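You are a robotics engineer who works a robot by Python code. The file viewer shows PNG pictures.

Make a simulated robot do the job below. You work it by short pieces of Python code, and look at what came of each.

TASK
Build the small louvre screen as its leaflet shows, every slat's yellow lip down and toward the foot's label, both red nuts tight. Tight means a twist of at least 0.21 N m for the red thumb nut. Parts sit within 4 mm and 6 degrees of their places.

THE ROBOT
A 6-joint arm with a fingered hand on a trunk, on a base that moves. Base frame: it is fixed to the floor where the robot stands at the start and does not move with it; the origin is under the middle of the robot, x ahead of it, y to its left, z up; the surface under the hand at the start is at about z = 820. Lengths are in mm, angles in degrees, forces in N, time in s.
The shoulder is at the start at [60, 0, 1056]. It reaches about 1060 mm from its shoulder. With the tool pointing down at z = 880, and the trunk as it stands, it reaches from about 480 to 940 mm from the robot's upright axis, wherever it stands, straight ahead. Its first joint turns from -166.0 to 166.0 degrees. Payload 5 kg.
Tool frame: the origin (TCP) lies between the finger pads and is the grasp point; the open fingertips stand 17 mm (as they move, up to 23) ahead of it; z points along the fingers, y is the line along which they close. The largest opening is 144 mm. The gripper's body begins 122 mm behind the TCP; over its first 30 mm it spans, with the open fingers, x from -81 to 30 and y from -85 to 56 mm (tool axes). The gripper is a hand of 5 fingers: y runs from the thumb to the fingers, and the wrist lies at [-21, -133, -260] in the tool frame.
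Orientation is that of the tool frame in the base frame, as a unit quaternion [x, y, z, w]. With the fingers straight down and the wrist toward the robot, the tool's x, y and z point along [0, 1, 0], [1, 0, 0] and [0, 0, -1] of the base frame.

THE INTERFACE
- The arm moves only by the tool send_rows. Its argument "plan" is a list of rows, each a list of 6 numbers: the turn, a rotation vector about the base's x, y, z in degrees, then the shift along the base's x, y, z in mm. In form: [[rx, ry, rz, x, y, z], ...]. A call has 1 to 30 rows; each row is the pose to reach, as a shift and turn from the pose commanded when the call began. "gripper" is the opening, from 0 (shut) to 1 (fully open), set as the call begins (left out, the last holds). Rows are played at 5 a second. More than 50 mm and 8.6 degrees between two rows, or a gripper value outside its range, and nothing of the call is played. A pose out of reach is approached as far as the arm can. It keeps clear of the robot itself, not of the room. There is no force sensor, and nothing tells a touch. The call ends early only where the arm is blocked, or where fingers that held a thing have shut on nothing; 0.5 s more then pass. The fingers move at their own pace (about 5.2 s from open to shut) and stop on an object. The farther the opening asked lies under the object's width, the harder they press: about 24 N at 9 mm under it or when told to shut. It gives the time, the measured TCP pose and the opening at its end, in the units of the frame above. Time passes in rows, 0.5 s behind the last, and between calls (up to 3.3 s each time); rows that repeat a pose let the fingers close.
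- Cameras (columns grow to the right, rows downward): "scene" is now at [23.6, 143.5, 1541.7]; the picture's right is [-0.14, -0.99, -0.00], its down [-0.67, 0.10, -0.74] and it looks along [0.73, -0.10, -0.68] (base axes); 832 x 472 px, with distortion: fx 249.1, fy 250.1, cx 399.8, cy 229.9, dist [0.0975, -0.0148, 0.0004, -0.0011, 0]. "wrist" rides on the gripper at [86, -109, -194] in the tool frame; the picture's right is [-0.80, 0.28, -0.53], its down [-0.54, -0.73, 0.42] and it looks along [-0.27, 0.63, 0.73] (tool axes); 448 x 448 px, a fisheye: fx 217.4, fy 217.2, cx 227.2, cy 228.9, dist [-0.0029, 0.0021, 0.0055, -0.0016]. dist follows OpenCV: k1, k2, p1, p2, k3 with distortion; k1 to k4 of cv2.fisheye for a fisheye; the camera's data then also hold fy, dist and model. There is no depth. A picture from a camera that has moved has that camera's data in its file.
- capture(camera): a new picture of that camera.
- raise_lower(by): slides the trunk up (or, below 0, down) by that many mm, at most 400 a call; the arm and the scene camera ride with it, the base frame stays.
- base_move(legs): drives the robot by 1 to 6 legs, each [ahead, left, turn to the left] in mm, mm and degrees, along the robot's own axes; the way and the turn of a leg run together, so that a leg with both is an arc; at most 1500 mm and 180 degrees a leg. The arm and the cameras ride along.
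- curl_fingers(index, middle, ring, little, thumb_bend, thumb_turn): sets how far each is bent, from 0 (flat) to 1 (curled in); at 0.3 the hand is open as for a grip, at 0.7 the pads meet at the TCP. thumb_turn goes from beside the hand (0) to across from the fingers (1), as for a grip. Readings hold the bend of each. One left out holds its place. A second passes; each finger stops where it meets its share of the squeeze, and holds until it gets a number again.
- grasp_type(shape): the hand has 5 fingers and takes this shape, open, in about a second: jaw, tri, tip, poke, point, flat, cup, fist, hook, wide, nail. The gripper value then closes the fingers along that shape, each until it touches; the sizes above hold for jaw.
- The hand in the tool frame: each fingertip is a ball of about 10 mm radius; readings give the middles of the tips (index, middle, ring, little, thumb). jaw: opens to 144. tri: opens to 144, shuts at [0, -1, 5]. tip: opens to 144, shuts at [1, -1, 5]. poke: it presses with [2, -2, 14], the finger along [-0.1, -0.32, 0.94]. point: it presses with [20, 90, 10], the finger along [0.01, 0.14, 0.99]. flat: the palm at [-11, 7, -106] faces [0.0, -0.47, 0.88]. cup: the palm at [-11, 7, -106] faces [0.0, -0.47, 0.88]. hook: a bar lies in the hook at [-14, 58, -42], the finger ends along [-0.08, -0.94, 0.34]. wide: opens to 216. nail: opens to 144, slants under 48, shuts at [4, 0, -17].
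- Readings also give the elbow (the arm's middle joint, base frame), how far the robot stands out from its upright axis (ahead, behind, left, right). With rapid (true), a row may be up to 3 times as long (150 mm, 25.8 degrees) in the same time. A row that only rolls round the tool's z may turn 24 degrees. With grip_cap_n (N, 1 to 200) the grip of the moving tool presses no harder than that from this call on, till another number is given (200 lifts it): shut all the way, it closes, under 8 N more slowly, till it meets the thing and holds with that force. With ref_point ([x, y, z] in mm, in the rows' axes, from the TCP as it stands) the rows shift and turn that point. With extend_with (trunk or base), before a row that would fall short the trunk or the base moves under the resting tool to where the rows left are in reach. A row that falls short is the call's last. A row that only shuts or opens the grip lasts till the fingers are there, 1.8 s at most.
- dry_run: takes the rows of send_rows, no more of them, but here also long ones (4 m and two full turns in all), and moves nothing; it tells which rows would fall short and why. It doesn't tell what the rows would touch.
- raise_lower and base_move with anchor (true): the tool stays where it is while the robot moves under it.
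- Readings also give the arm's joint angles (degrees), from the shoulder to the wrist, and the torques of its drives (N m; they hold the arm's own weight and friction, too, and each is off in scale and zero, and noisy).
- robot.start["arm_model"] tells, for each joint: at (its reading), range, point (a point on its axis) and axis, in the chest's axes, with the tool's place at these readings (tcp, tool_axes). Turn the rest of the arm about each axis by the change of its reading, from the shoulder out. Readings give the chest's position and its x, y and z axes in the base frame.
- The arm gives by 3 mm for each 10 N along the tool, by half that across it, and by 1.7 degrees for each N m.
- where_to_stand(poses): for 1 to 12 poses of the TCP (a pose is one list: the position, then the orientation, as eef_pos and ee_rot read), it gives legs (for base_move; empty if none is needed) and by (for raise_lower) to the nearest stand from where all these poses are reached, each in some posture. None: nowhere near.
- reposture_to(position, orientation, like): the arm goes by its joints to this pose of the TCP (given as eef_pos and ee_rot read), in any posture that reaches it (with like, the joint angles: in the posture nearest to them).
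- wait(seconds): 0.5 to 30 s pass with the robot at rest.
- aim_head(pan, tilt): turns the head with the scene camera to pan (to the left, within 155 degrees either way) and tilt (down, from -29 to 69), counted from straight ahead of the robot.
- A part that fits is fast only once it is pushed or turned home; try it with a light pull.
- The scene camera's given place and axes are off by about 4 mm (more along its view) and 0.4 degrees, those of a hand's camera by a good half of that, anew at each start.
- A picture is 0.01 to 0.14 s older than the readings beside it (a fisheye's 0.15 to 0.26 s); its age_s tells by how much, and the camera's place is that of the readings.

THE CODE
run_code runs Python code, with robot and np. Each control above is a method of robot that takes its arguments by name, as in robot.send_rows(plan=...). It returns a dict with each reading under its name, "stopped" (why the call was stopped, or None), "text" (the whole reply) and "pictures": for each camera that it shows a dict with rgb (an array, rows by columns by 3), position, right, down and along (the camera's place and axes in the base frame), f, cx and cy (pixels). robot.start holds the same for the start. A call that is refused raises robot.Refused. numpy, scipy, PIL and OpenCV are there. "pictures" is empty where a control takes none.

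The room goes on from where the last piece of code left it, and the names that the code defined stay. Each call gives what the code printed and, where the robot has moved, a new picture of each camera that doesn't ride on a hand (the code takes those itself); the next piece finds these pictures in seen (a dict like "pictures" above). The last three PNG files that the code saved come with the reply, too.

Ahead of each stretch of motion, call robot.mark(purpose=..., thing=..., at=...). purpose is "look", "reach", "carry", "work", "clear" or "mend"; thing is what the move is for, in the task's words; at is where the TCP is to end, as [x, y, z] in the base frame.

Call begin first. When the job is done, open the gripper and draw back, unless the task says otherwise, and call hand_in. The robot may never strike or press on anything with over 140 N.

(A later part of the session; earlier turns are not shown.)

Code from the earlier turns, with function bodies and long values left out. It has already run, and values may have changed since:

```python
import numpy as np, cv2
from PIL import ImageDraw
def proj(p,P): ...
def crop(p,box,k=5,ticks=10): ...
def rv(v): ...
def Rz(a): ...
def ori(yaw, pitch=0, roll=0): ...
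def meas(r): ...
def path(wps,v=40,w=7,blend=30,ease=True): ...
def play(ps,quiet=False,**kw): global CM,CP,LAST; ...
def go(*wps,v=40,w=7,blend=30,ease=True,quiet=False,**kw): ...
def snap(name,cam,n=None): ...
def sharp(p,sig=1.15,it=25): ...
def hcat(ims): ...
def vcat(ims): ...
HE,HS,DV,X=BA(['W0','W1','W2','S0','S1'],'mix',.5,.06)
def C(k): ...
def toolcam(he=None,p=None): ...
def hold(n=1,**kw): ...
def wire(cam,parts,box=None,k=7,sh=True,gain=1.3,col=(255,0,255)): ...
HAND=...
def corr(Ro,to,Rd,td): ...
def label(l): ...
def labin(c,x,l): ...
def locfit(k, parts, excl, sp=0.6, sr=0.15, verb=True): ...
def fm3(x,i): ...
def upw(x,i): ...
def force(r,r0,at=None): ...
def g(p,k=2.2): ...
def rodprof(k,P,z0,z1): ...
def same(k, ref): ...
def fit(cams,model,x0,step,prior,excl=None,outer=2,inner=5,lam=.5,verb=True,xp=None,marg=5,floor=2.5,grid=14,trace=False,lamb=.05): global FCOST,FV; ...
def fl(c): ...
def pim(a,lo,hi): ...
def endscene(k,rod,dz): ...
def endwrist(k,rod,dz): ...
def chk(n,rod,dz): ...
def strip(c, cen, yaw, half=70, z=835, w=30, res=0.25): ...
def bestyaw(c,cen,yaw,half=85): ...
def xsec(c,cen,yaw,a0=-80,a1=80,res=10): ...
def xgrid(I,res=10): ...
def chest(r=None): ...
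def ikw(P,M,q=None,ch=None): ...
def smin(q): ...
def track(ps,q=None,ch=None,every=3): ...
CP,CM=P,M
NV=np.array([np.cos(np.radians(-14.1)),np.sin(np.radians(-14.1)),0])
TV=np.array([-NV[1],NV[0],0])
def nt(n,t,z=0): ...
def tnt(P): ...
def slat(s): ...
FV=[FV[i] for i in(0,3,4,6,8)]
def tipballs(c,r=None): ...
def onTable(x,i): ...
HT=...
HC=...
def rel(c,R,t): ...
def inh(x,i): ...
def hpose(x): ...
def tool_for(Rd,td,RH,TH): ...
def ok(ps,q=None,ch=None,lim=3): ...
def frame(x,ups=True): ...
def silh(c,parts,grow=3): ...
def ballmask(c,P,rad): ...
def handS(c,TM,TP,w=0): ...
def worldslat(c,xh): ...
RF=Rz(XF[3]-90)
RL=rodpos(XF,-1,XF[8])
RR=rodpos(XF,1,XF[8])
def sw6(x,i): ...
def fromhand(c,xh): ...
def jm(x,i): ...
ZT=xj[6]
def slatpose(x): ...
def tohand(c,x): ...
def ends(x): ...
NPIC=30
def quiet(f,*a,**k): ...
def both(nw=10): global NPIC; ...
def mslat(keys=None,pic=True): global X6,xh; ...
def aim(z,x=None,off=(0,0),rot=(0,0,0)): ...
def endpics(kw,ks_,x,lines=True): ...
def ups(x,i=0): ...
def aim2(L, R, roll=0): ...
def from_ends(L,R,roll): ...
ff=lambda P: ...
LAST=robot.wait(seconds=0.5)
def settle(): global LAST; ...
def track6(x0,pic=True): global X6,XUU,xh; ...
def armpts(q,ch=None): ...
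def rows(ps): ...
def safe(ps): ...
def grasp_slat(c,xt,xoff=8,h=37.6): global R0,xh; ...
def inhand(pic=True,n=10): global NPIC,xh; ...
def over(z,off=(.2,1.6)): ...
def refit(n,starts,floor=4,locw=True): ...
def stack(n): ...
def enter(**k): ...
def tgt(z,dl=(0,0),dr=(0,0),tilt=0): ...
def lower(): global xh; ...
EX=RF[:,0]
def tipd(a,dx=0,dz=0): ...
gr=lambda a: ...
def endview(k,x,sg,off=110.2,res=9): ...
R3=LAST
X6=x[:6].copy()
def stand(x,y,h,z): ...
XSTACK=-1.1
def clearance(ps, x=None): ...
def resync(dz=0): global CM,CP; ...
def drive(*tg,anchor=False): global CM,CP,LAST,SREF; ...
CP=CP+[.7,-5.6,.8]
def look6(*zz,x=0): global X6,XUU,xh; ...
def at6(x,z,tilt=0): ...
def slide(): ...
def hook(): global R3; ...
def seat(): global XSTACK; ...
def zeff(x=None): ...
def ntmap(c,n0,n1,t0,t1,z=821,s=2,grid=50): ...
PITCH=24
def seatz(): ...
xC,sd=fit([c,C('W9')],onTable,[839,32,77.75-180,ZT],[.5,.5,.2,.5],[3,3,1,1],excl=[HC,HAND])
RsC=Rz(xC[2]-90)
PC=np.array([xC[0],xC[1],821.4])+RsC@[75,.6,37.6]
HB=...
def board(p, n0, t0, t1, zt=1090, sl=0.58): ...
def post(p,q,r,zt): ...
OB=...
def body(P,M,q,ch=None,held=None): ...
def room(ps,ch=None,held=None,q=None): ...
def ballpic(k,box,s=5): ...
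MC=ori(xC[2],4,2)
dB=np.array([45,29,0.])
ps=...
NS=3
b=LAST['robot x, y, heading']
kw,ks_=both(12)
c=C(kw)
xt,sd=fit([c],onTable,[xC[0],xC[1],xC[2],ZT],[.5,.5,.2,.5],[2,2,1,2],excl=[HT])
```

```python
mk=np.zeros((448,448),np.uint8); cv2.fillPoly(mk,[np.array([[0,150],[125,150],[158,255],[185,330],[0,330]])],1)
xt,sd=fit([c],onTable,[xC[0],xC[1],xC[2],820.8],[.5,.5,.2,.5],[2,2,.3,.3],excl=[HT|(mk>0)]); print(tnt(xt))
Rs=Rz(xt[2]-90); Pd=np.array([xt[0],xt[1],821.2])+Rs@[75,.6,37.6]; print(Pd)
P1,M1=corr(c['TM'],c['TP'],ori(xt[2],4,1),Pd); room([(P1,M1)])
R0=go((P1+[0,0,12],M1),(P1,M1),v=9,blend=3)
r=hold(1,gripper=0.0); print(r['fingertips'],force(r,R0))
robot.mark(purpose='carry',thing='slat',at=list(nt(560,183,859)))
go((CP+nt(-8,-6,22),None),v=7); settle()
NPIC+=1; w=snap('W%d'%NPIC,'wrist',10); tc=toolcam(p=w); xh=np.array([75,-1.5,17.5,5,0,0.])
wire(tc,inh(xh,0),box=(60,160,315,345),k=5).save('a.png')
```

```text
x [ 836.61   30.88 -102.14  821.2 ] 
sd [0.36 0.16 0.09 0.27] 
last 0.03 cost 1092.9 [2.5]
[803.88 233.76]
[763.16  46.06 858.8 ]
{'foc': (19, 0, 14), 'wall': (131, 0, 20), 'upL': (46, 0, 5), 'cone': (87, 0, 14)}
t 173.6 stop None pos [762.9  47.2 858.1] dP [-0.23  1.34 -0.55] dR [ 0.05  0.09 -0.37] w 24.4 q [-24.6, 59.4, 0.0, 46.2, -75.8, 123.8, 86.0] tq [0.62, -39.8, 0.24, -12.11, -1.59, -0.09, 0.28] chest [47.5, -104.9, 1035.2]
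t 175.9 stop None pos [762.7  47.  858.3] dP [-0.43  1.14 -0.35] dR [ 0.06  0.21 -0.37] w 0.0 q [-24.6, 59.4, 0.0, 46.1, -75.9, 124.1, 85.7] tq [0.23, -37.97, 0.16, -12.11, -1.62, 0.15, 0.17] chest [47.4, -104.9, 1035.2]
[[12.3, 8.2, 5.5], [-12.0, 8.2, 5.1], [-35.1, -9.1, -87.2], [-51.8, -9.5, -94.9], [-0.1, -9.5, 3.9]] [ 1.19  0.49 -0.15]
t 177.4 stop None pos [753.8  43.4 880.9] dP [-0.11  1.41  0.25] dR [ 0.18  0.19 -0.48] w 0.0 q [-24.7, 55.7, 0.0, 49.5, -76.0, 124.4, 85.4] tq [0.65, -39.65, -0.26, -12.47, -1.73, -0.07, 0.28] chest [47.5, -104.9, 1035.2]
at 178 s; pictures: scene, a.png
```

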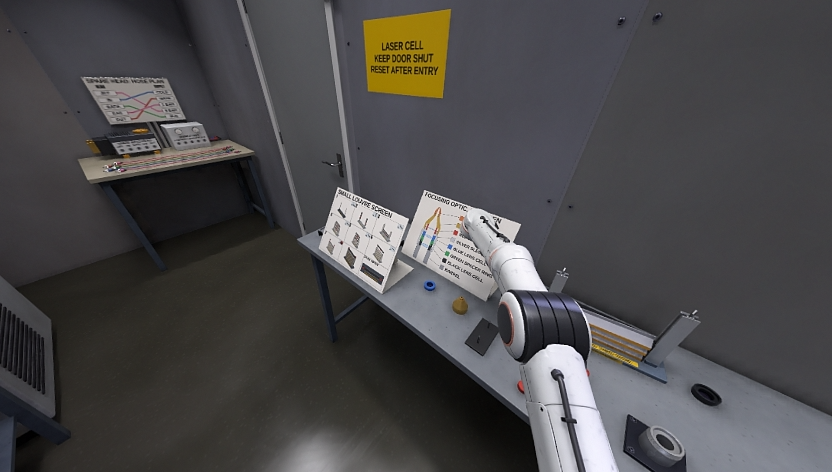

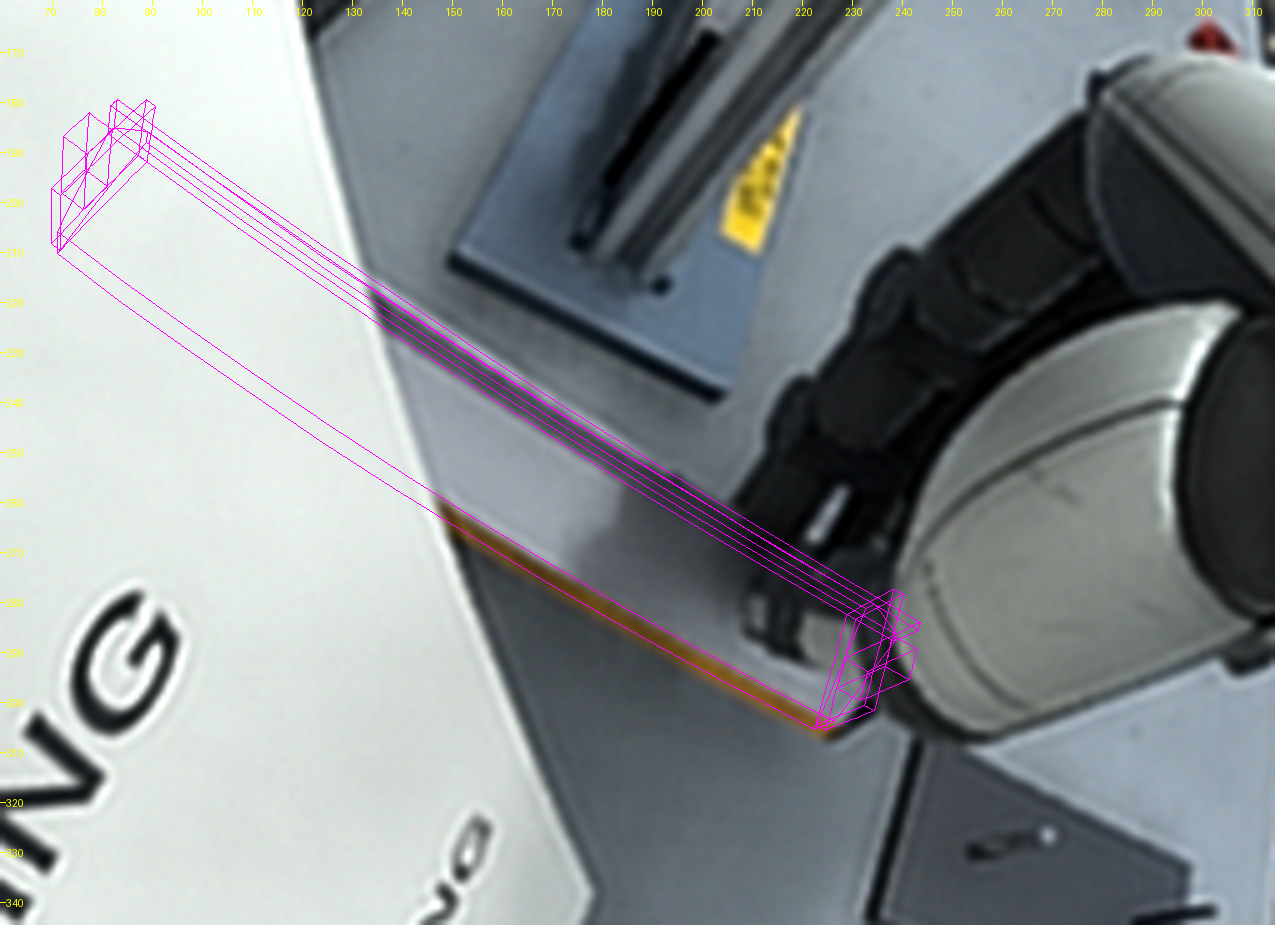

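```python
Ml=ori(-103.5,4,1)
ps=path([(nt(690,196,886),None),(nt(555,182,880),Ml),(nt(555,182,859.3),Ml)],v=20,blend=12); room(ps,held=xh)
play(safe(ps)); hold(1,gripper=0.16)
robot.mark(purpose='reach',thing='slat',at=list(nt(638,183,859)))
go((CP+nt(0,0,16),None),(CP+nt(83,1,18),ori(-103.5,4)),v=20,blend=8); settle()
kw,ks_=both(12); c=C(kw); x0=nt(630,184)
best=None
for dy in(0,-2.5,2.5):
    x,sd=fit([c],onTable,[x0[0],x0[1]+dy*1.3,-103.5+dy,821],[.5,.5,.2,.5],[3,3,2,1],excl=[HT],verb=False); cc=np.mean(np.log(1+((FV[0].Y-FV[0].syn)**2).mean(1)/16)); print(x,cc)
    if best is None or cc<best[0]: best=(cc,x)
xt=best[1]; print(c['TP'],DV.get(kw)); wire(c,onTable(xt,0),k=6).save('a.png')
```

```text
{'foc': (45, 0, 20), 'wall': (46, 0, 41), 'upL': (21, 7, 41), 'cone': (88, 5, 14)}
plan n 12 err 0.0 smin 43 dq 7 margin 43 end [-32.  31.   0.  95. -61. 103. 113.]
t 180.8 stop None pos [582.5  42.1 858.4] dP [-0.12  0.79 -0.9 ] dR [-0.04 -0.05 -0.03] w 0.0 q [-31.6, 31.0, 0.0, 94.9, -60.7, 103.6, 113.4] tq [-0.29, -28.94, -0.12, -10.45, -1.15, 1.15, 0.29] chest [45.8, -104.9, 1035.5]
t 182.5 stop None pos [582.5  42.4 858.4] dP [-0.12  1.09 -0.9 ] dR [-0.04 -0.05 -0.03] w 22.9 q [-31.6, 31.0, 0.0, 94.9, -60.7, 103.6, 113.4] tq [0.2, -28.85, 0.06, -10.33, -1.27, 1.1, 0.2] chest [45.8, -104.8, 1035.5]
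t 184.5 stop None pos [662.9  23.2 877.6] dP [-0.46  1.14  0.3 ] dR [-0.06 -0.13 -0.18] w 22.9 q [-26.0, 39.2, 0.0, 78.5, -66.4, 110.9, 101.3] tq [-0.4, -33.1, 0.48, -11.3, -1.37, 0.57, 0.23] chest [46.1, -104.9, 1035.5]
[ 654.95   25.17 -103.88  821.61] 0.37700762673594607
[ 654.5    23.04 -105.17  822.07] 0.7417071206337174
[ 655.25   26.75 -102.88  821.17] 0.7486994241586056
[663.57  23.33 877.56] [ 0.65  0.73 -0.19 -0.19  0.06 -0.01]
at 185 s; pictures: scene, a.png
```

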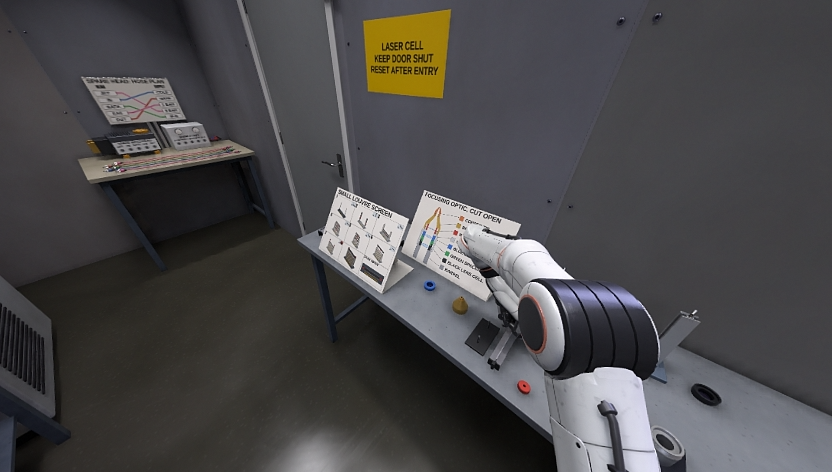

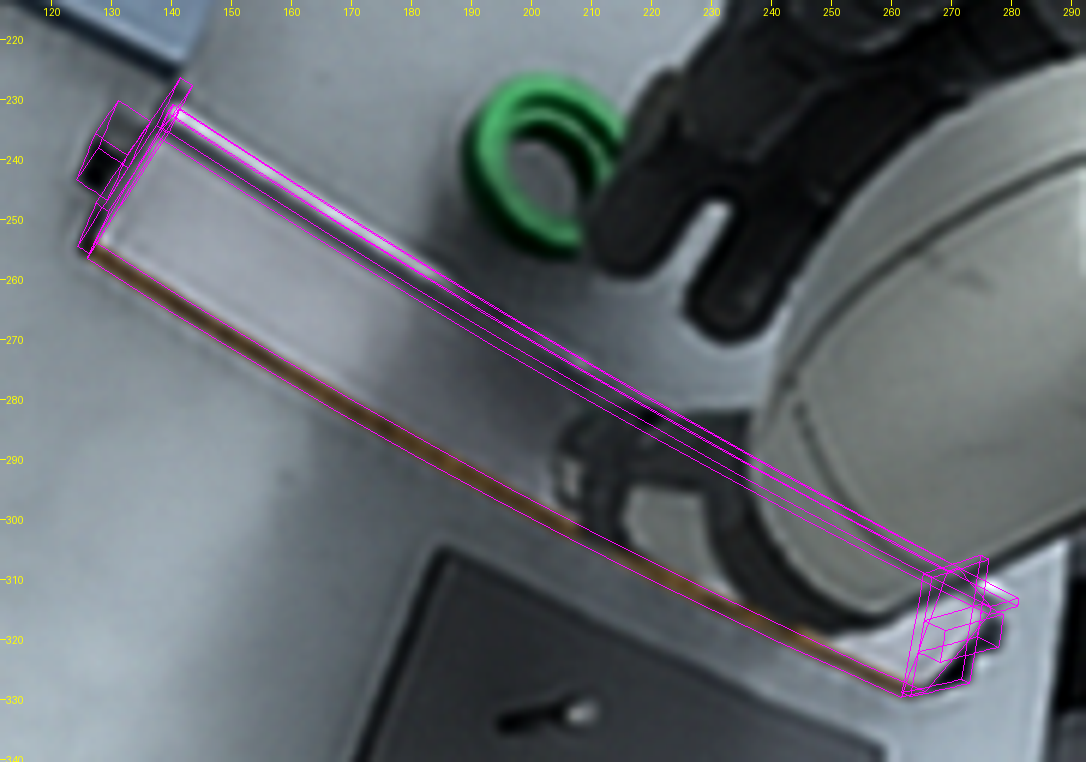

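```python
xt[3]=821.2
grasp_slat(c,xt,xoff=8)
robot.mark(purpose='carry',thing='slat',at=[789,-176,944])
go((CP+[0,0,45],None),v=16); settle(); inhand(pic=False)
Po,Mo=over(42); Pq,Mq=over(8)
ps=path([([660,-30,1010],ori(-75,4)),([700,-130,1095],ori(-32,4)),(Po,Mo),(Pq,Mq)],v=40,w=7,blend=20); print(clearance(ps)); room(ps[:-5],held=xh)
play(safe(ps)); settle(); R0=LAST; SREF=None
track6(from_ends((.2,1.6,8),(.2,1.6,8),0)); SREF='S%d'%NPIC; print(DV[SREF])
```

```text
t 186.4 stop None pos [660.7  21.8 858.2] dP [-1.66  0.39 -0.34] dR [ 0.07 -0.16 -0.19] w 22.9 q [-25.8, 40.3, 0.0, 79.4, -64.8, 108.2, 103.2] tq [-0.13, -33.62, 0.22, -11.33, -1.33, 0.65, 0.3] chest [46.1, -104.9, 1035.5]
t 188.3 stop None pos [660.7  21.8 859.3] dP [-1.66  0.39  0.76] dR [-0.13  0.1  -0.2 ] w 0.1 q [-25.9, 40.5, 0.0, 79.1, -65.1, 108.8, 102.8] tq [-0.64, -31.22, -0.05, -10.61, -1.03, 0.57, 0.21] chest [45.9, -105.0, 1035.5]
[[12.2, 8.4, 4.9], [-10.9, 9.6, 5.8], [-34.7, -9.6, -88.1], [-51.0, -9.8, -95.3], [1.2, -8.7, 3.7]] [-0.07 -0.18  2.89]
t 189.7 stop None pos [661.4  23.1 904.1] dP [-0.96  1.69  0.56] dR [-0.03 -0.03 -0.08] w 0.1 q [-25.9, 37.4, 0.0, 77.4, -68.0, 114.4, 97.7] tq [0.11, -32.96, 0.07, -12.27, -1.57, 0.57, 0.29] chest [46.2, -104.9, 1035.5]
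xh [-7.64 -2.41 16.55  9.88  1.23  1.43] 0.413
[36, 35, 35, 36, 36, 32, 28, 25, 23, 29, 31, 25, 16, 14, 15, 13, 6]
{'foc': (97, 0, 41), 'upL': (23, 7, 41), 'upR': (110, 11, 52), 'cone': (119, 0, 14), 'barrel': (146, 7, 52)}
plan n 17 err 0.0 smin 43 dq 16 margin 46 end [  9.  11.   0.  95.  -3.  31. -16.]
t 194.5 stop None pos [ 789.2 -177.4 1062.6] dP [0.97 0.55 0.07] dR [-0.04  0.07 -0.33] w 0.1 q [8.3, 11.0, 0.0, 95.3, -4.1, 31.1, -14.9] tq [-0.19, -28.36, -0.01, -16.53, 0.29, -2.24, 0.26] chest [45.4, -104.9, 1035.7]
67 [1.27 4.22 6.37] [ 1.16 -2.6   8.55] roll -0.8 ups [-0.13  0.2   0.65  0.78  0.72 -0.12] cost 3242 dv [-0.54 -1.01 -0.23  0.25 -0.03 -0.1 ]
xh [-7.95 -2.83 16.92 10.63  0.37  2.7 ]
[-0.27 -0.37  0.94  0.11 -0.01 -0.06]
at 195 s; pictures: scene, b.png
```

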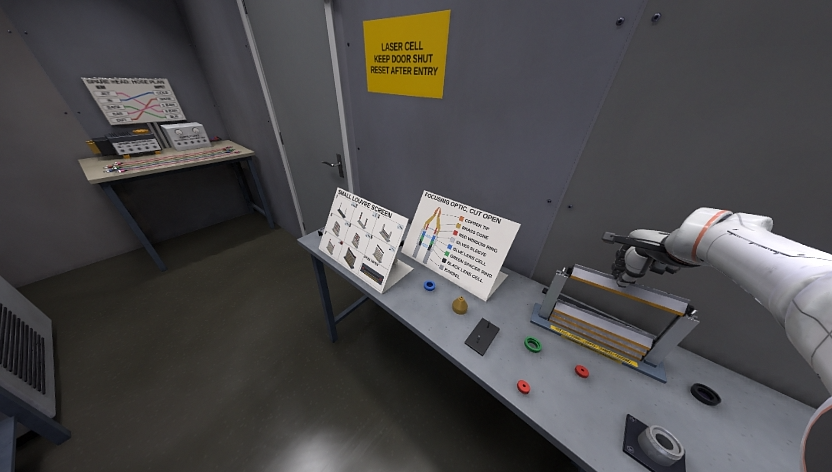

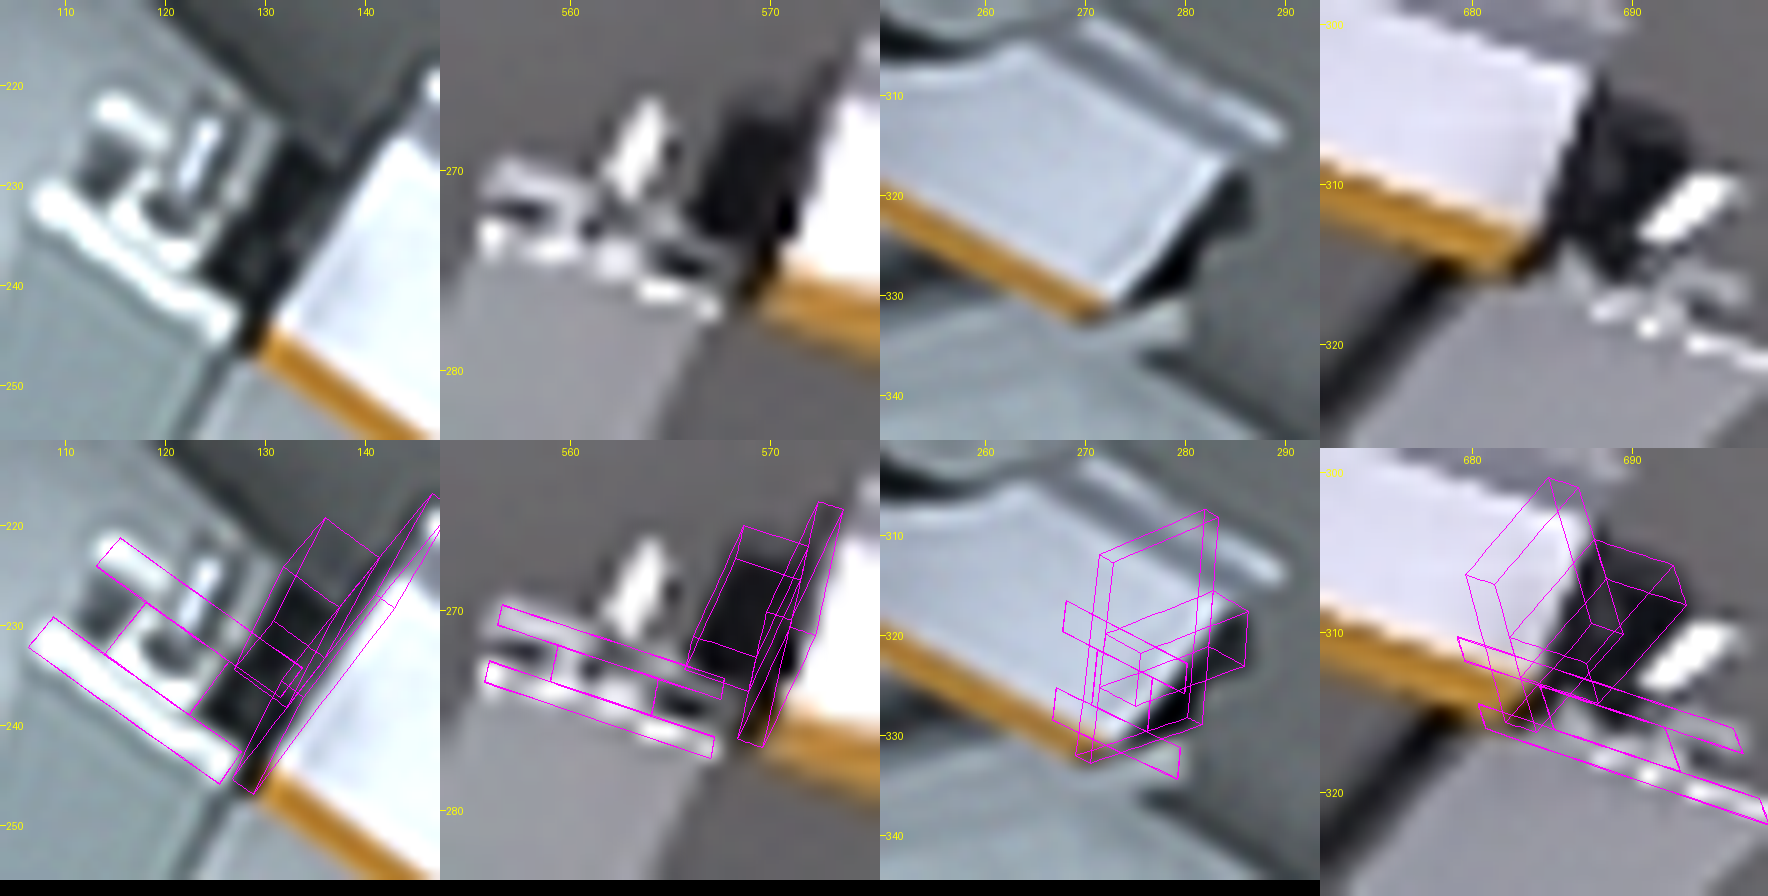

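```python
Pn,Mn=tgt(5.5); play(path([(Pn,Mn)],v=2,w=1,ease=False)); settle(); R0=LAST
track6(from_ends((.2,1.6,5.5),(.2,1.6,5.5),0)); e=ends(X6)
if abs(e[0][1]-1.8-XUU[1])<1.6 and abs(e[1][1]-1.2-XUU[4])<1.6:
    play([tgt(z) for z in(4,2,0,-2.5)]); settle(); print(force(LAST,R0)); track6(from_ends((.2,1.3,-2.5),(.2,1.6,-2.5),0))
```

```text
t 195.7 stop None pos [ 788.2 -177.9 1060.4] dP [-0.42 -0.35 -0.25] dR [-0.28  0.24 -0.04] w 0.1 q [9.1, 10.9, 0.0, 96.2, 1.6, 29.9, -20.9] tq [0.14, -28.41, -0.09, -16.48, 0.56, -2.11, 0.22] chest [45.3, -105.0, 1035.7]
68 [0.67 0.72 6.  ] [0.67 2.04 5.56] roll 0.5 ups [-0.21  0.08  0.06  0.71  0.46 -0.42] cost 3127 dv [ 0.03 -0.78 -0.59  0.13 -0.02 -0.15]
xh [-8.02 -3.19 16.07  9.99  0.72  2.45]
t 197.6 stop None pos [ 789.3 -175.7 1051.2] dP [-0.14  1.54 -1.15] dR [ 0.07  0.11 -0.04] w 0.1 q [9.0, 11.5, 0.0, 96.4, 1.3, 29.4, -20.1] tq [0.27, -28.43, 0.02, -16.87, 0.57, -2.05, 0.17] chest [45.3, -104.9, 1035.7]
[ 0.03  0.13 -0.68]
69 [ 0.5   1.24 -2.69] [ 0.5   1.06 -2.45] roll 0.5 ups [-0.4   0.17  0.51  0.42  0.14 -0.44] cost 3019 dv [ 0.29 -1.72 -0.02 -0.1  -0.16 -0.23]
xh [-9.16 -3.43 15.16  9.58  0.61  2.53]
at 198 s; pictures: scene, b.png
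```

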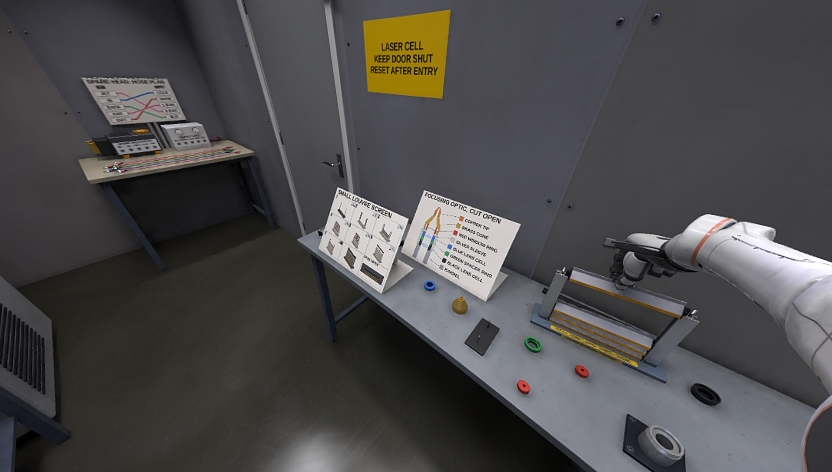

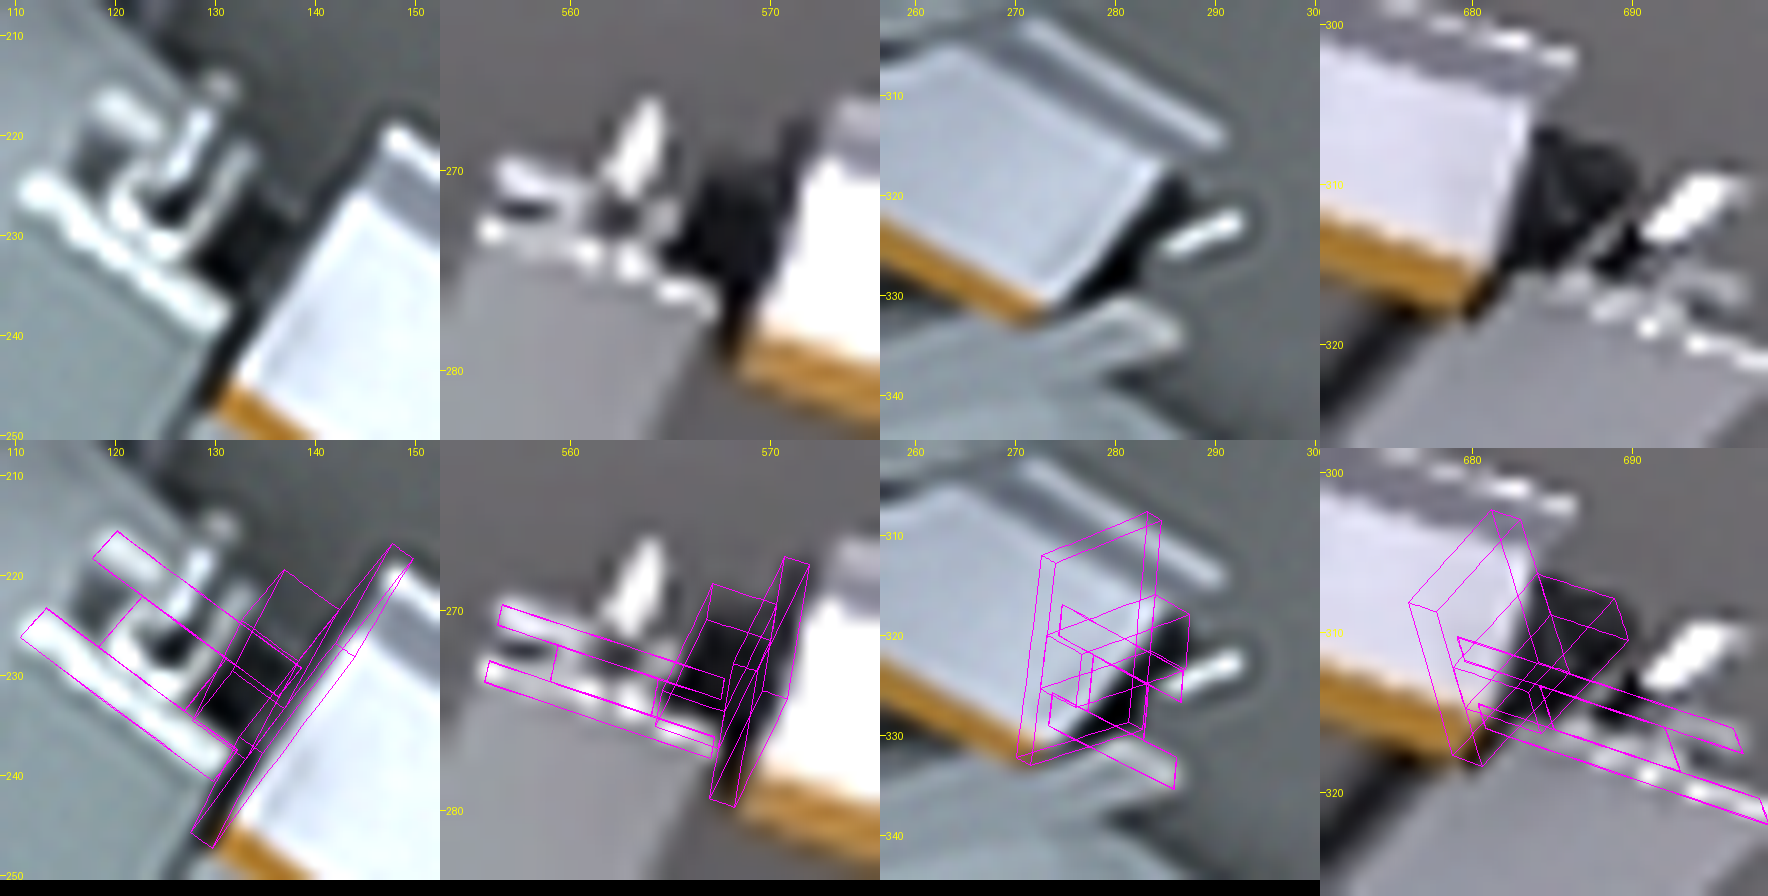

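```python
def finz(): return seatz()+12.8
def rel6(x,z,tilt=None):
    # shift from the last measured pose; tilt = half of (left - right)
    e=ends(X6); ze=zeff(); a=0 if tilt is None else np.degrees((2*tilt-(ze[0]-ze[1]))/228); R=rv(RF[:,1]*a); o=slatpose(X6)[1]
    return o+R@(CP-o)+EX*(x-(e[0][0]+e[1][0])/2)+[0,0,z-ze.mean()],R@CM
def slide():
    zf=finz(); x0=ends(X6)[0][0]; P1,M1=rel6(x0*.7,-12); Pm,Mm=rel6(XSTACK+1.3,zf-.8,.4)
    ps=path([(P1,M1),(Pm+[0,0,4],Mm)],v=14,blend=5) if zf<-30 else path([(Pm+[0,0,4],Mm)],v=5)
    play(ps+[(Pm+[0,0,1.5],Mm),(Pm,Mm)]); settle(); print(force(LAST,R0)); look6((zf+.5,zf-1.5),x=XSTACK+1); print('zeff-fin',zeff()-zf)
def hook():
    global R3
    zf=finz(); R3=LAST; ze=zeff(); zc=np.clip(ze[0],zf-.8,zf+.8) if abs(ze[0]-zf)<1.5 and ze[0]-ze[1]>1.8 else zf
    d=zc-1.2-ze.mean(); dx=ends(X6)[0][0]-XSTACK; P0=CP.copy(); M1=rv(RF[:,1]*-.6)@CM; print('d',d,'dx',dx)
    play([(P0+[0,0,d],CM),(P0+[0,0,d]-EX*(dx+.3),M1),(P0+[0,0,d]-EX*(dx+1.5),M1),(P0+[0,0,d-.5]-EX*(dx+2),M1),(P0+[0,0,d-2.2]-EX*(dx+2),M1)]); settle(); print(force(LAST,R3))
    look6((zf-3,zf-3),(zf,zf-6),x=XSTACK); print('zeff-fin',zeff()-zf); return zeff().max()<zf-1.2
def seat():
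    global XSTACK
    zs=seatz(); d=zs-zeff().mean()-.8; P0=CP+EX*1.2
    play([(P0+[0,0,d*f],CM) for f in(.2,.45,.7,.88,1)]); settle(); print('seat force',force(LAST,R3))
    e=look6((zs,zs),x=XSTACK); XSTACK=(e[0][0]+e[1][0])/2; print('zeff-seat',zeff()-zs)
    hcat([wire(C('W%d'%NPIC),sw6(X6,0)[1:],box=(90,190,310,350),k=4),wire(C('S%d'%NPIC),sw6(X6,0)[1:],k=6)]).save('a.png')
    return np.abs(zeff()-zs).max()<2.2
slide(); ze=zeff()-finz()
if abs(ze[0])<2.5 and -7<ze[1]<2:
    okk=hook(); print('passed',okk)
    if okk: print('seated',seat())
```

```text
t 200.4 stop None pos [ 790.3 -177.7  956.3] dP [ 0.85 -0.55 -0.31] dR [-0.08 -0.02  0.07] w 0.1 q [9.2, 16.4, 0.0, 104.1, 15.2, 15.1, -26.8] tq [0.05, -28.82, -0.15, -15.16, 0.59, -1.98, 0.15] chest [45.4, -105.0, 1035.7]
[ 1.43  0.29 -0.33]
70 [ -0.12   1.64 -95.64] [  -0.2     2.57 -101.78] roll 0.2 ups [-0.13  0.13  0.37  0.27 -0.15 -1.09] cost 3405 dv [-0.62  0.08 -1.25  0.15 -0.1  -0.07]
xh [-8.94 -2.93 15.94 10.05  1.66  2.49]
zeff-fin [ 2.   -2.44]
d -0.9797982273005061 dx 1.0654169967237053
t 202.3 stop None pos [ 789.5 -174.7  953.7] dP [-0.25 -0.6   0.27] dR [-0.21  0.02  0.  ] w 0.1 q [8.5, 16.6, 0.0, 104.1, 10.8, 14.5, -22.5] tq [-3.62, -28.48, 0.2, -15.04, 0.81, -1.63, 0.49] chest [45.4, -105.3, 1035.6]
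[-0.35 -4.36 -0.04]
71 [  -1.35    0.78 -100.36] [  -1.38    2.49 -103.04] roll -0.3 ups [-0.28  0.1   0.63 -0.48 -0.82 -1.8 ] cost 3389 dv [-0.44 -1.18 -0.8   0.21 -0.17 -0.1 ]
71 [  -1.36    0.73 -100.36] [  -1.38    2.46 -103.11] roll -0.4 ups [-0.29  0.11  0.64 -0.51 -0.86 -1.75] cost 3293 dv [-0.44 -1.18 -0.8   0.21 -0.17 -0.1 ]
xh [-9.1  -3.42 16.34 10.66  1.7   2.21]
zeff-fin [-3.81 -3.87]
passed True
t 204.0 stop None pos [ 789.7 -174.9  944.3] dP [0.07 0.4  0.63] dR [-0.21  0.02  0.  ] w 0.1 q [8.6, 17.2, 0.0, 104.7, 13.1, 13.2, -24.1] tq [-1.05, -26.74, 0.11, -13.84, 0.53, -1.37, 0.3] chest [45.3, -105.1, 1035.7]
seat force [ 1.89 -1.73  2.36]
72 [  -1.31    0.44 -110.37] [  -1.31    1.78 -110.76] roll -1.6 ups [-0.18  0.09  0.56 -0.08 -0.61 -1.9 ] cost 3619 dv [-0.57 -0.63 -0.04  0.12 -0.02 -0.08]
xh [-8.91 -3.19 16.43 11.66  1.    2.27]
zeff-seat [-1.36  0.67]
seated True
at 205 s; pictures: scene, a.png
```

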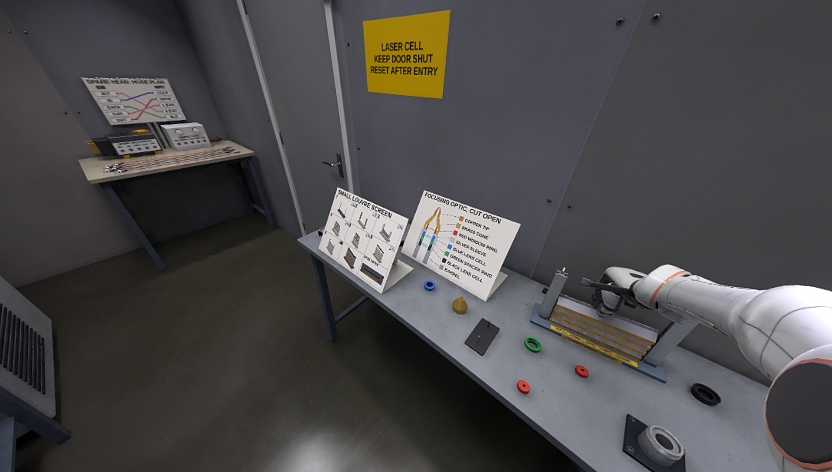

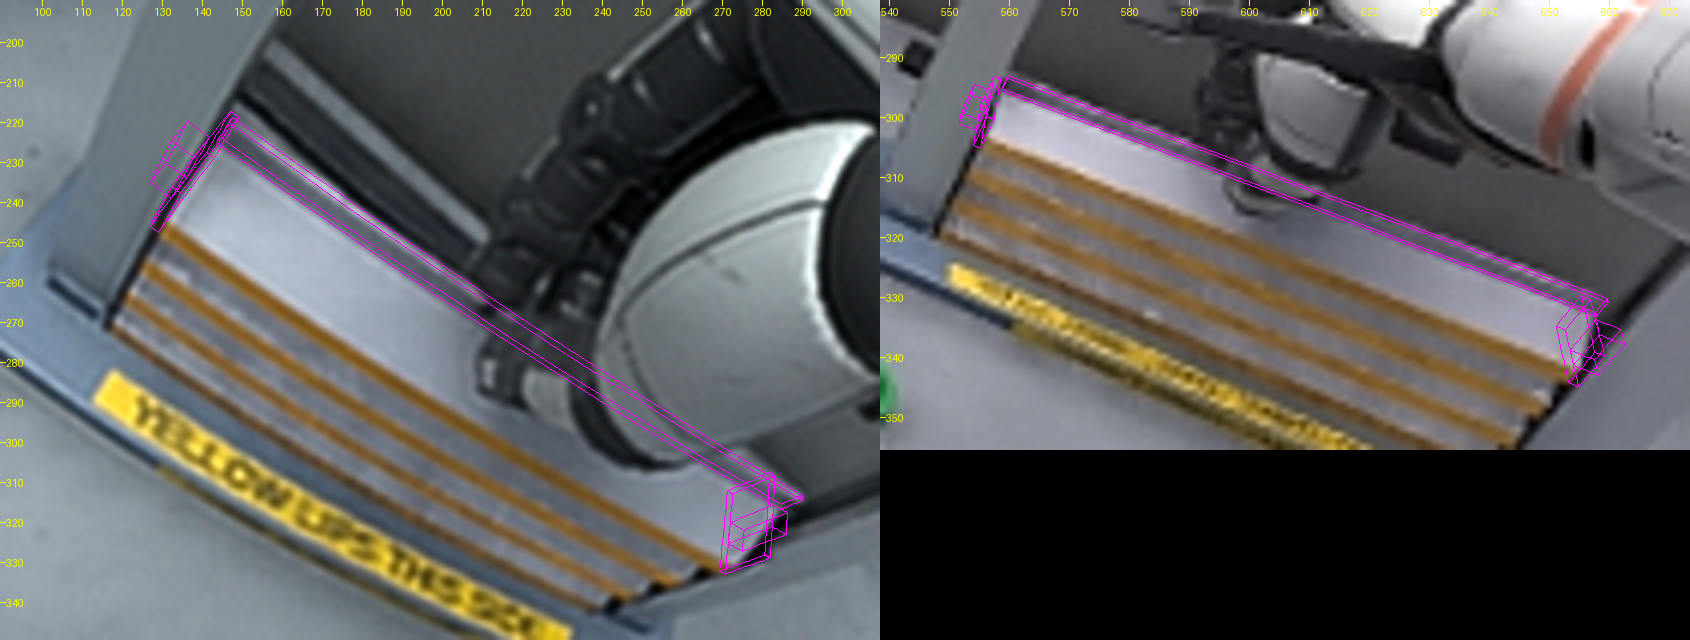

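```python
ims=[]
for k,P,h in(('S53',[820,970,835],16),('S6',[820,970,835],16),('S14',[820,970,835],16),('S14',[950,620,835],16),('S6',[950,620,835],16),('S72',[950,620,835],16)):
    c=C(k); u=proj(c,P)[0].astype(int); ims.append(crop(g(c,1.7),(u[0]-h,u[1]-h,u[0]+h,u[1]+h),15))
vcat([hcat(ims[:3]),hcat(ims[3:])]).save('a.png')
hcat([ntmap(g(C('S53'),1.5),400,1000,550,1300,s=1.2,grid=100),ntmap(g(C('S14'),1.5),400,1000,550,1300,s=1.2,grid=100)]).save('b.png')
ntmap(g(C('S53'),2),-900,1200,300,3000,z=0,s=.5,grid=200).save('c.png')
```

```text
at 205 s; pictures: a.png, b.png, c.png
```

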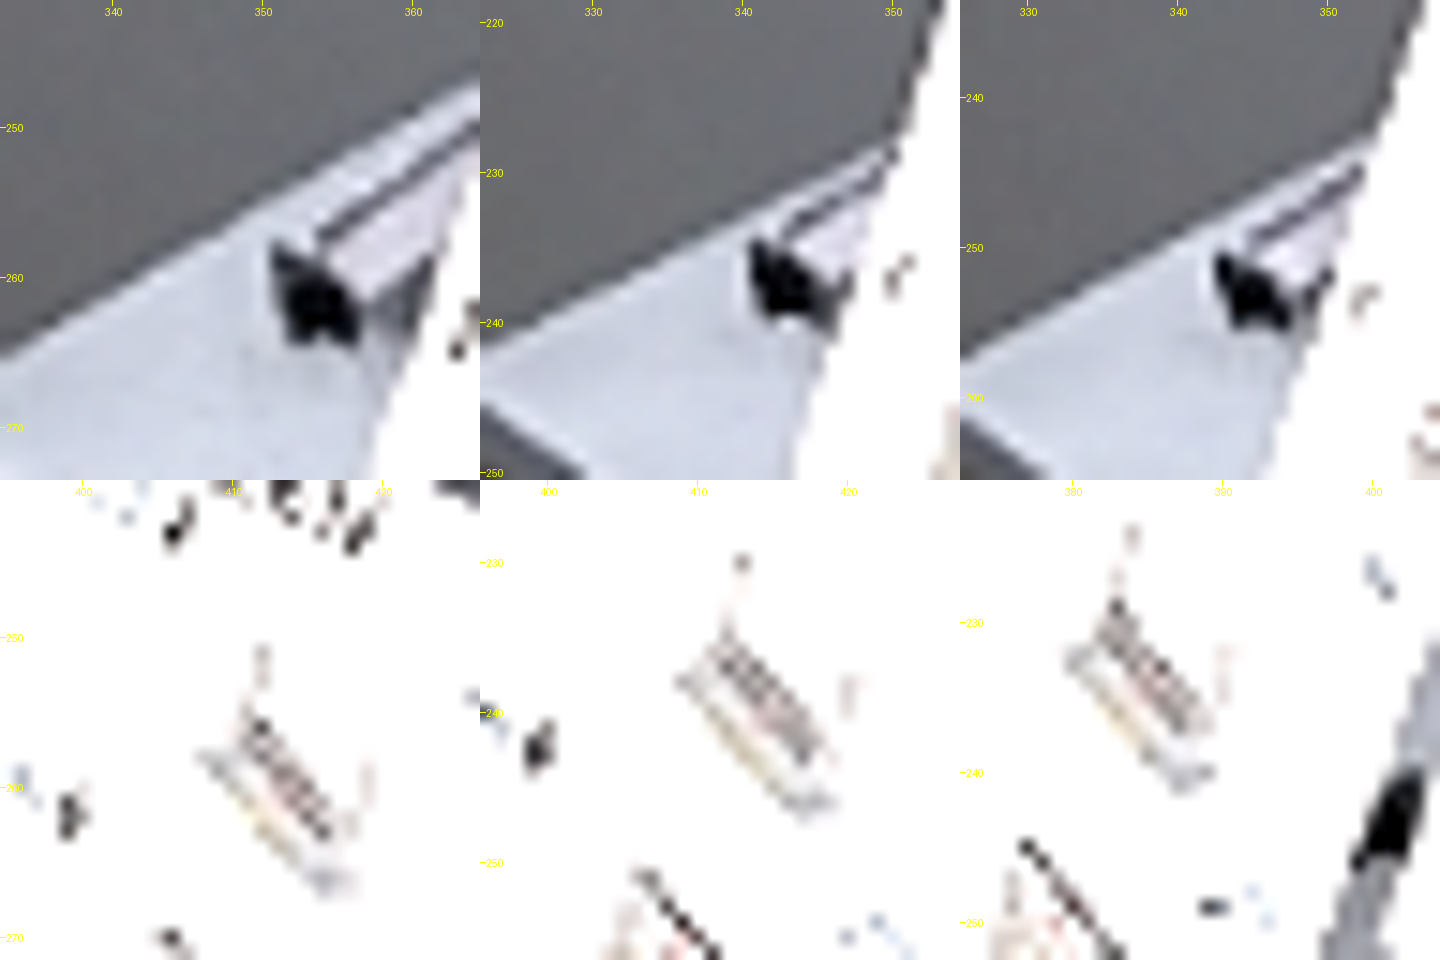

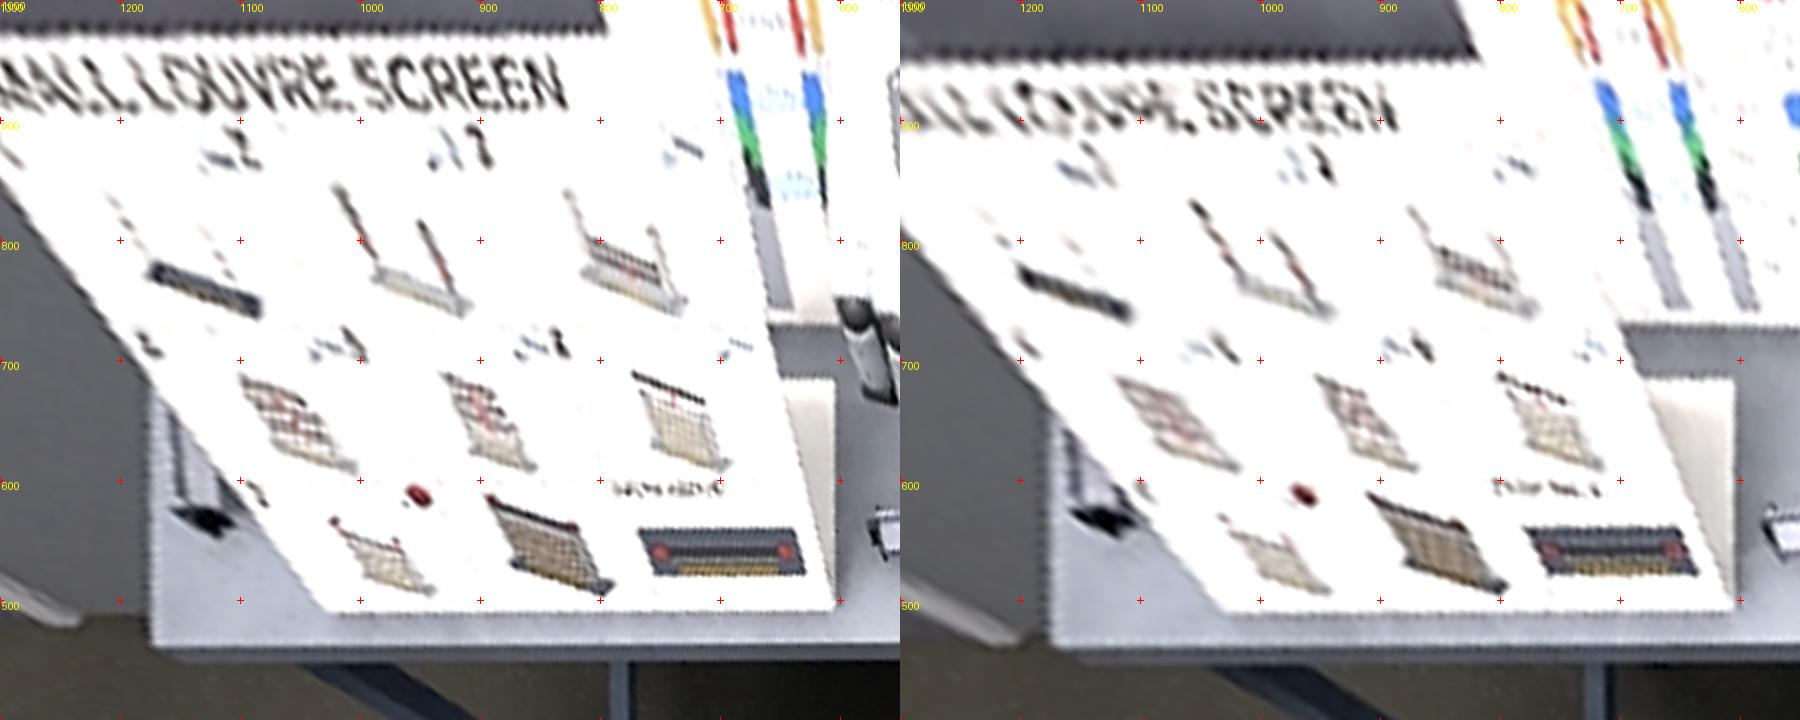

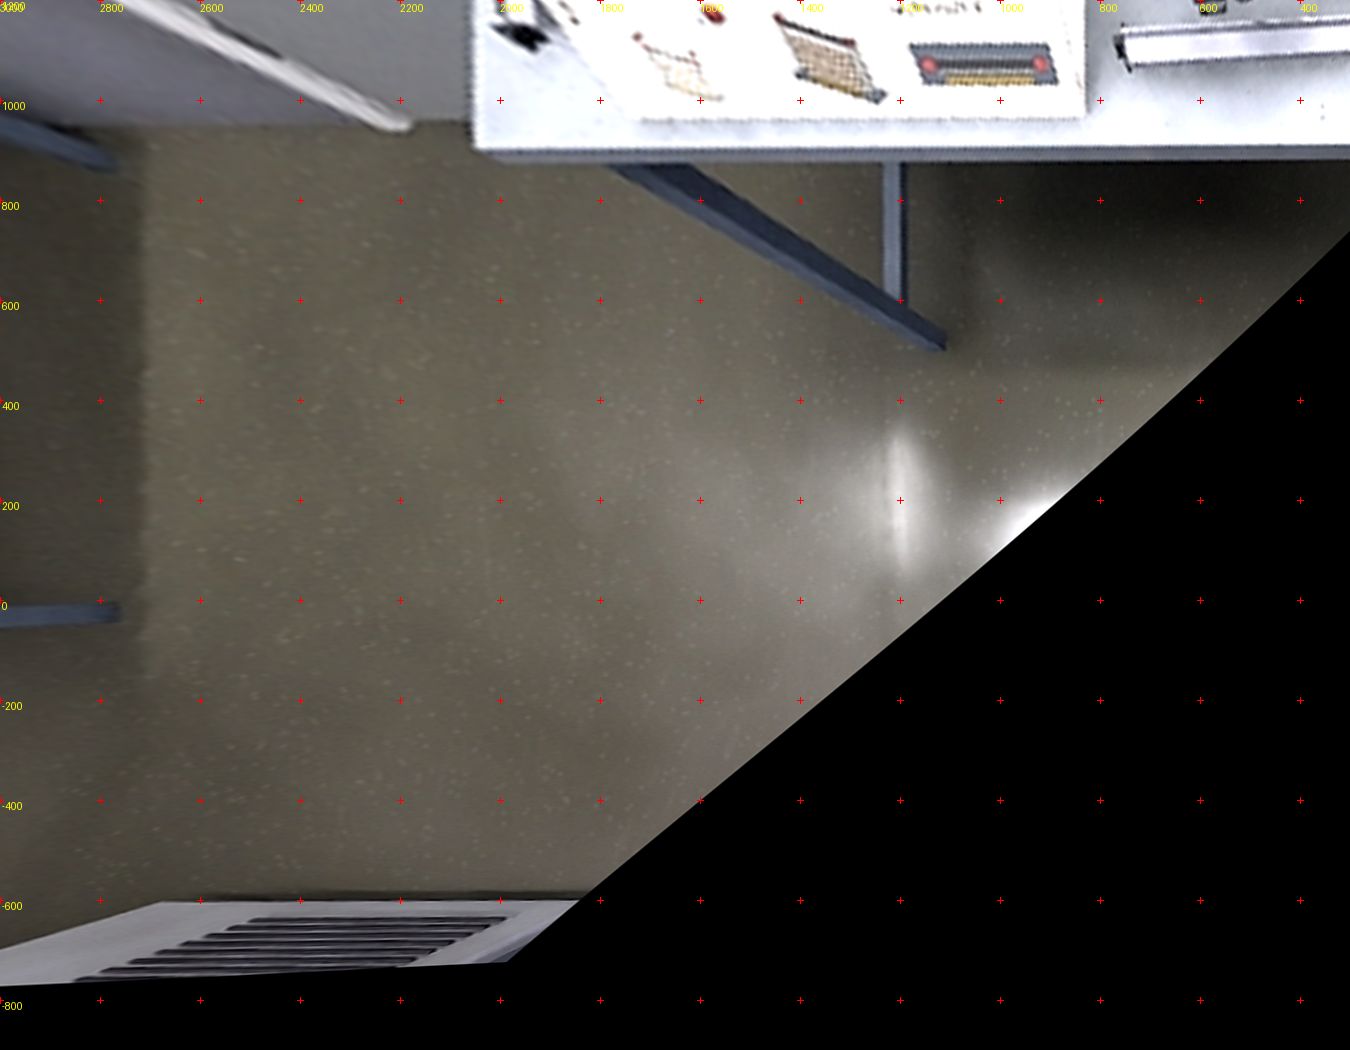

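```python
NS=4; HOME=np.array(LAST['robot x, y, heading']); print(HOME,tnt(HOME))
ME=ori(-104,4); bE=nt(100,820); dB=bE-np.r_[HOME[:2],0]
ps=path([(CP+[0,0,30],None),([784,-178,1060],ori(-6,4)),([690,-130,1062],ori(-35,4)),(nt(490,1122,1000)-dB,ME)],v=40,w=8,blend=30)
qs=track(ps,every=0); room(ps)
for f in(.25,.5,.75,1): room([(ps[-1][0]+dB*f,ME)],ch=stand(*(HOME[:2]+dB[:2]*f),0,1036),q=qs[-1])
tp=[(nt(n,1122,z),ME) for n,z in((550,970),(620,930),(680,900),(680,859))]; room(tp,ch=stand(*bE[:2],0,1036),q=qs[-1]); ok(tp,q=qs[-1],ch=stand(*bE[:2],0,1036))
safe(ps)
robot.mark(purpose='clear',thing='slat',at=[784,-178,1060])
hold(1,gripper=0.16)
robot.mark(purpose='reach',thing='slat',at=list(nt(680,1122,859)))
play(ps); drive((bE[0],bE[1],0)); settle(); resync()
kw,ks_=both(12); c=C(kw); cs=C(ks_)
crop(g(sharp(c),1.3),(0,60,448,448),3,20).save('a.png')
hcat([ntmap(g(cs,1.3),430,1000,650,1250,s=1.4,z=835),ntmap(g(sharp(c),1.3),430,1000,650,1250,s=1.4,z=835)]).save('b.png')
```

```text
[  45.9 -104.4    0.2] [ 69.95 -90.07]
{'wall': (102, 2, 6), 'upL': (75, 0, 5), 'upR': (50, 0, 12)}
{'lou': (122, 0, 20)}
{'lou': (83, 0, 0)}
{'lou': (77, 0, 0)}
{'lou': (106, 0, 0)}
{'lou': (50, 1, 6)}
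plan n 4 err 0.0 smin 55 dq 11 margin 40 end [-27.  45.   0.  71. -67. 114. 100.]
plan n 17 err 0.0 smin 22 dq 18 margin 35 end [-41.  17.   0.  94. -70. 129. 100.]
t 206.0 stop None pos [ 788.7 -174.9  943.3] dP [-0.93  0.4  -0.37] dR [-0.21  0.18  0.  ] w 23.9 q [8.6, 17.3, 0.0, 104.7, 13.6, 13.2, -24.6] tq [0.2, -28.93, -0.45, -15.2, 0.36, -1.84, 0.24] chest [45.4, -104.9, 1035.7]
t 210.6 stop None pos [ 496.1   94.7 1001.2] dP [-1.62  1.21  1.2 ] dR [-0.02  0.2  -0.14] w 23.9 q [-40.6, 16.9, 0.0, 94.2, -69.5, 129.6, 99.6] tq [0.04, -25.37, -0.13, -10.77, -1.12, 0.5, 0.21] chest [45.7, -102.9, 1036.6]
base [304.9, 768.9, -0.4]
t 215.5 stop None pos [755.9 966.3 999.7] dP [0. 0. 0.] dR [0. 0. 0.] w 23.9 q [-40.6, 16.9, 0.0, 94.3, -69.5, 129.6, 99.6] tq [-0.17, -24.49, -0.25, -11.47, -0.98, 0.47, 0.24] chest [305.7, 772.0, 1035.8]
at 216 s; pictures: scene, a.png, b.png
```

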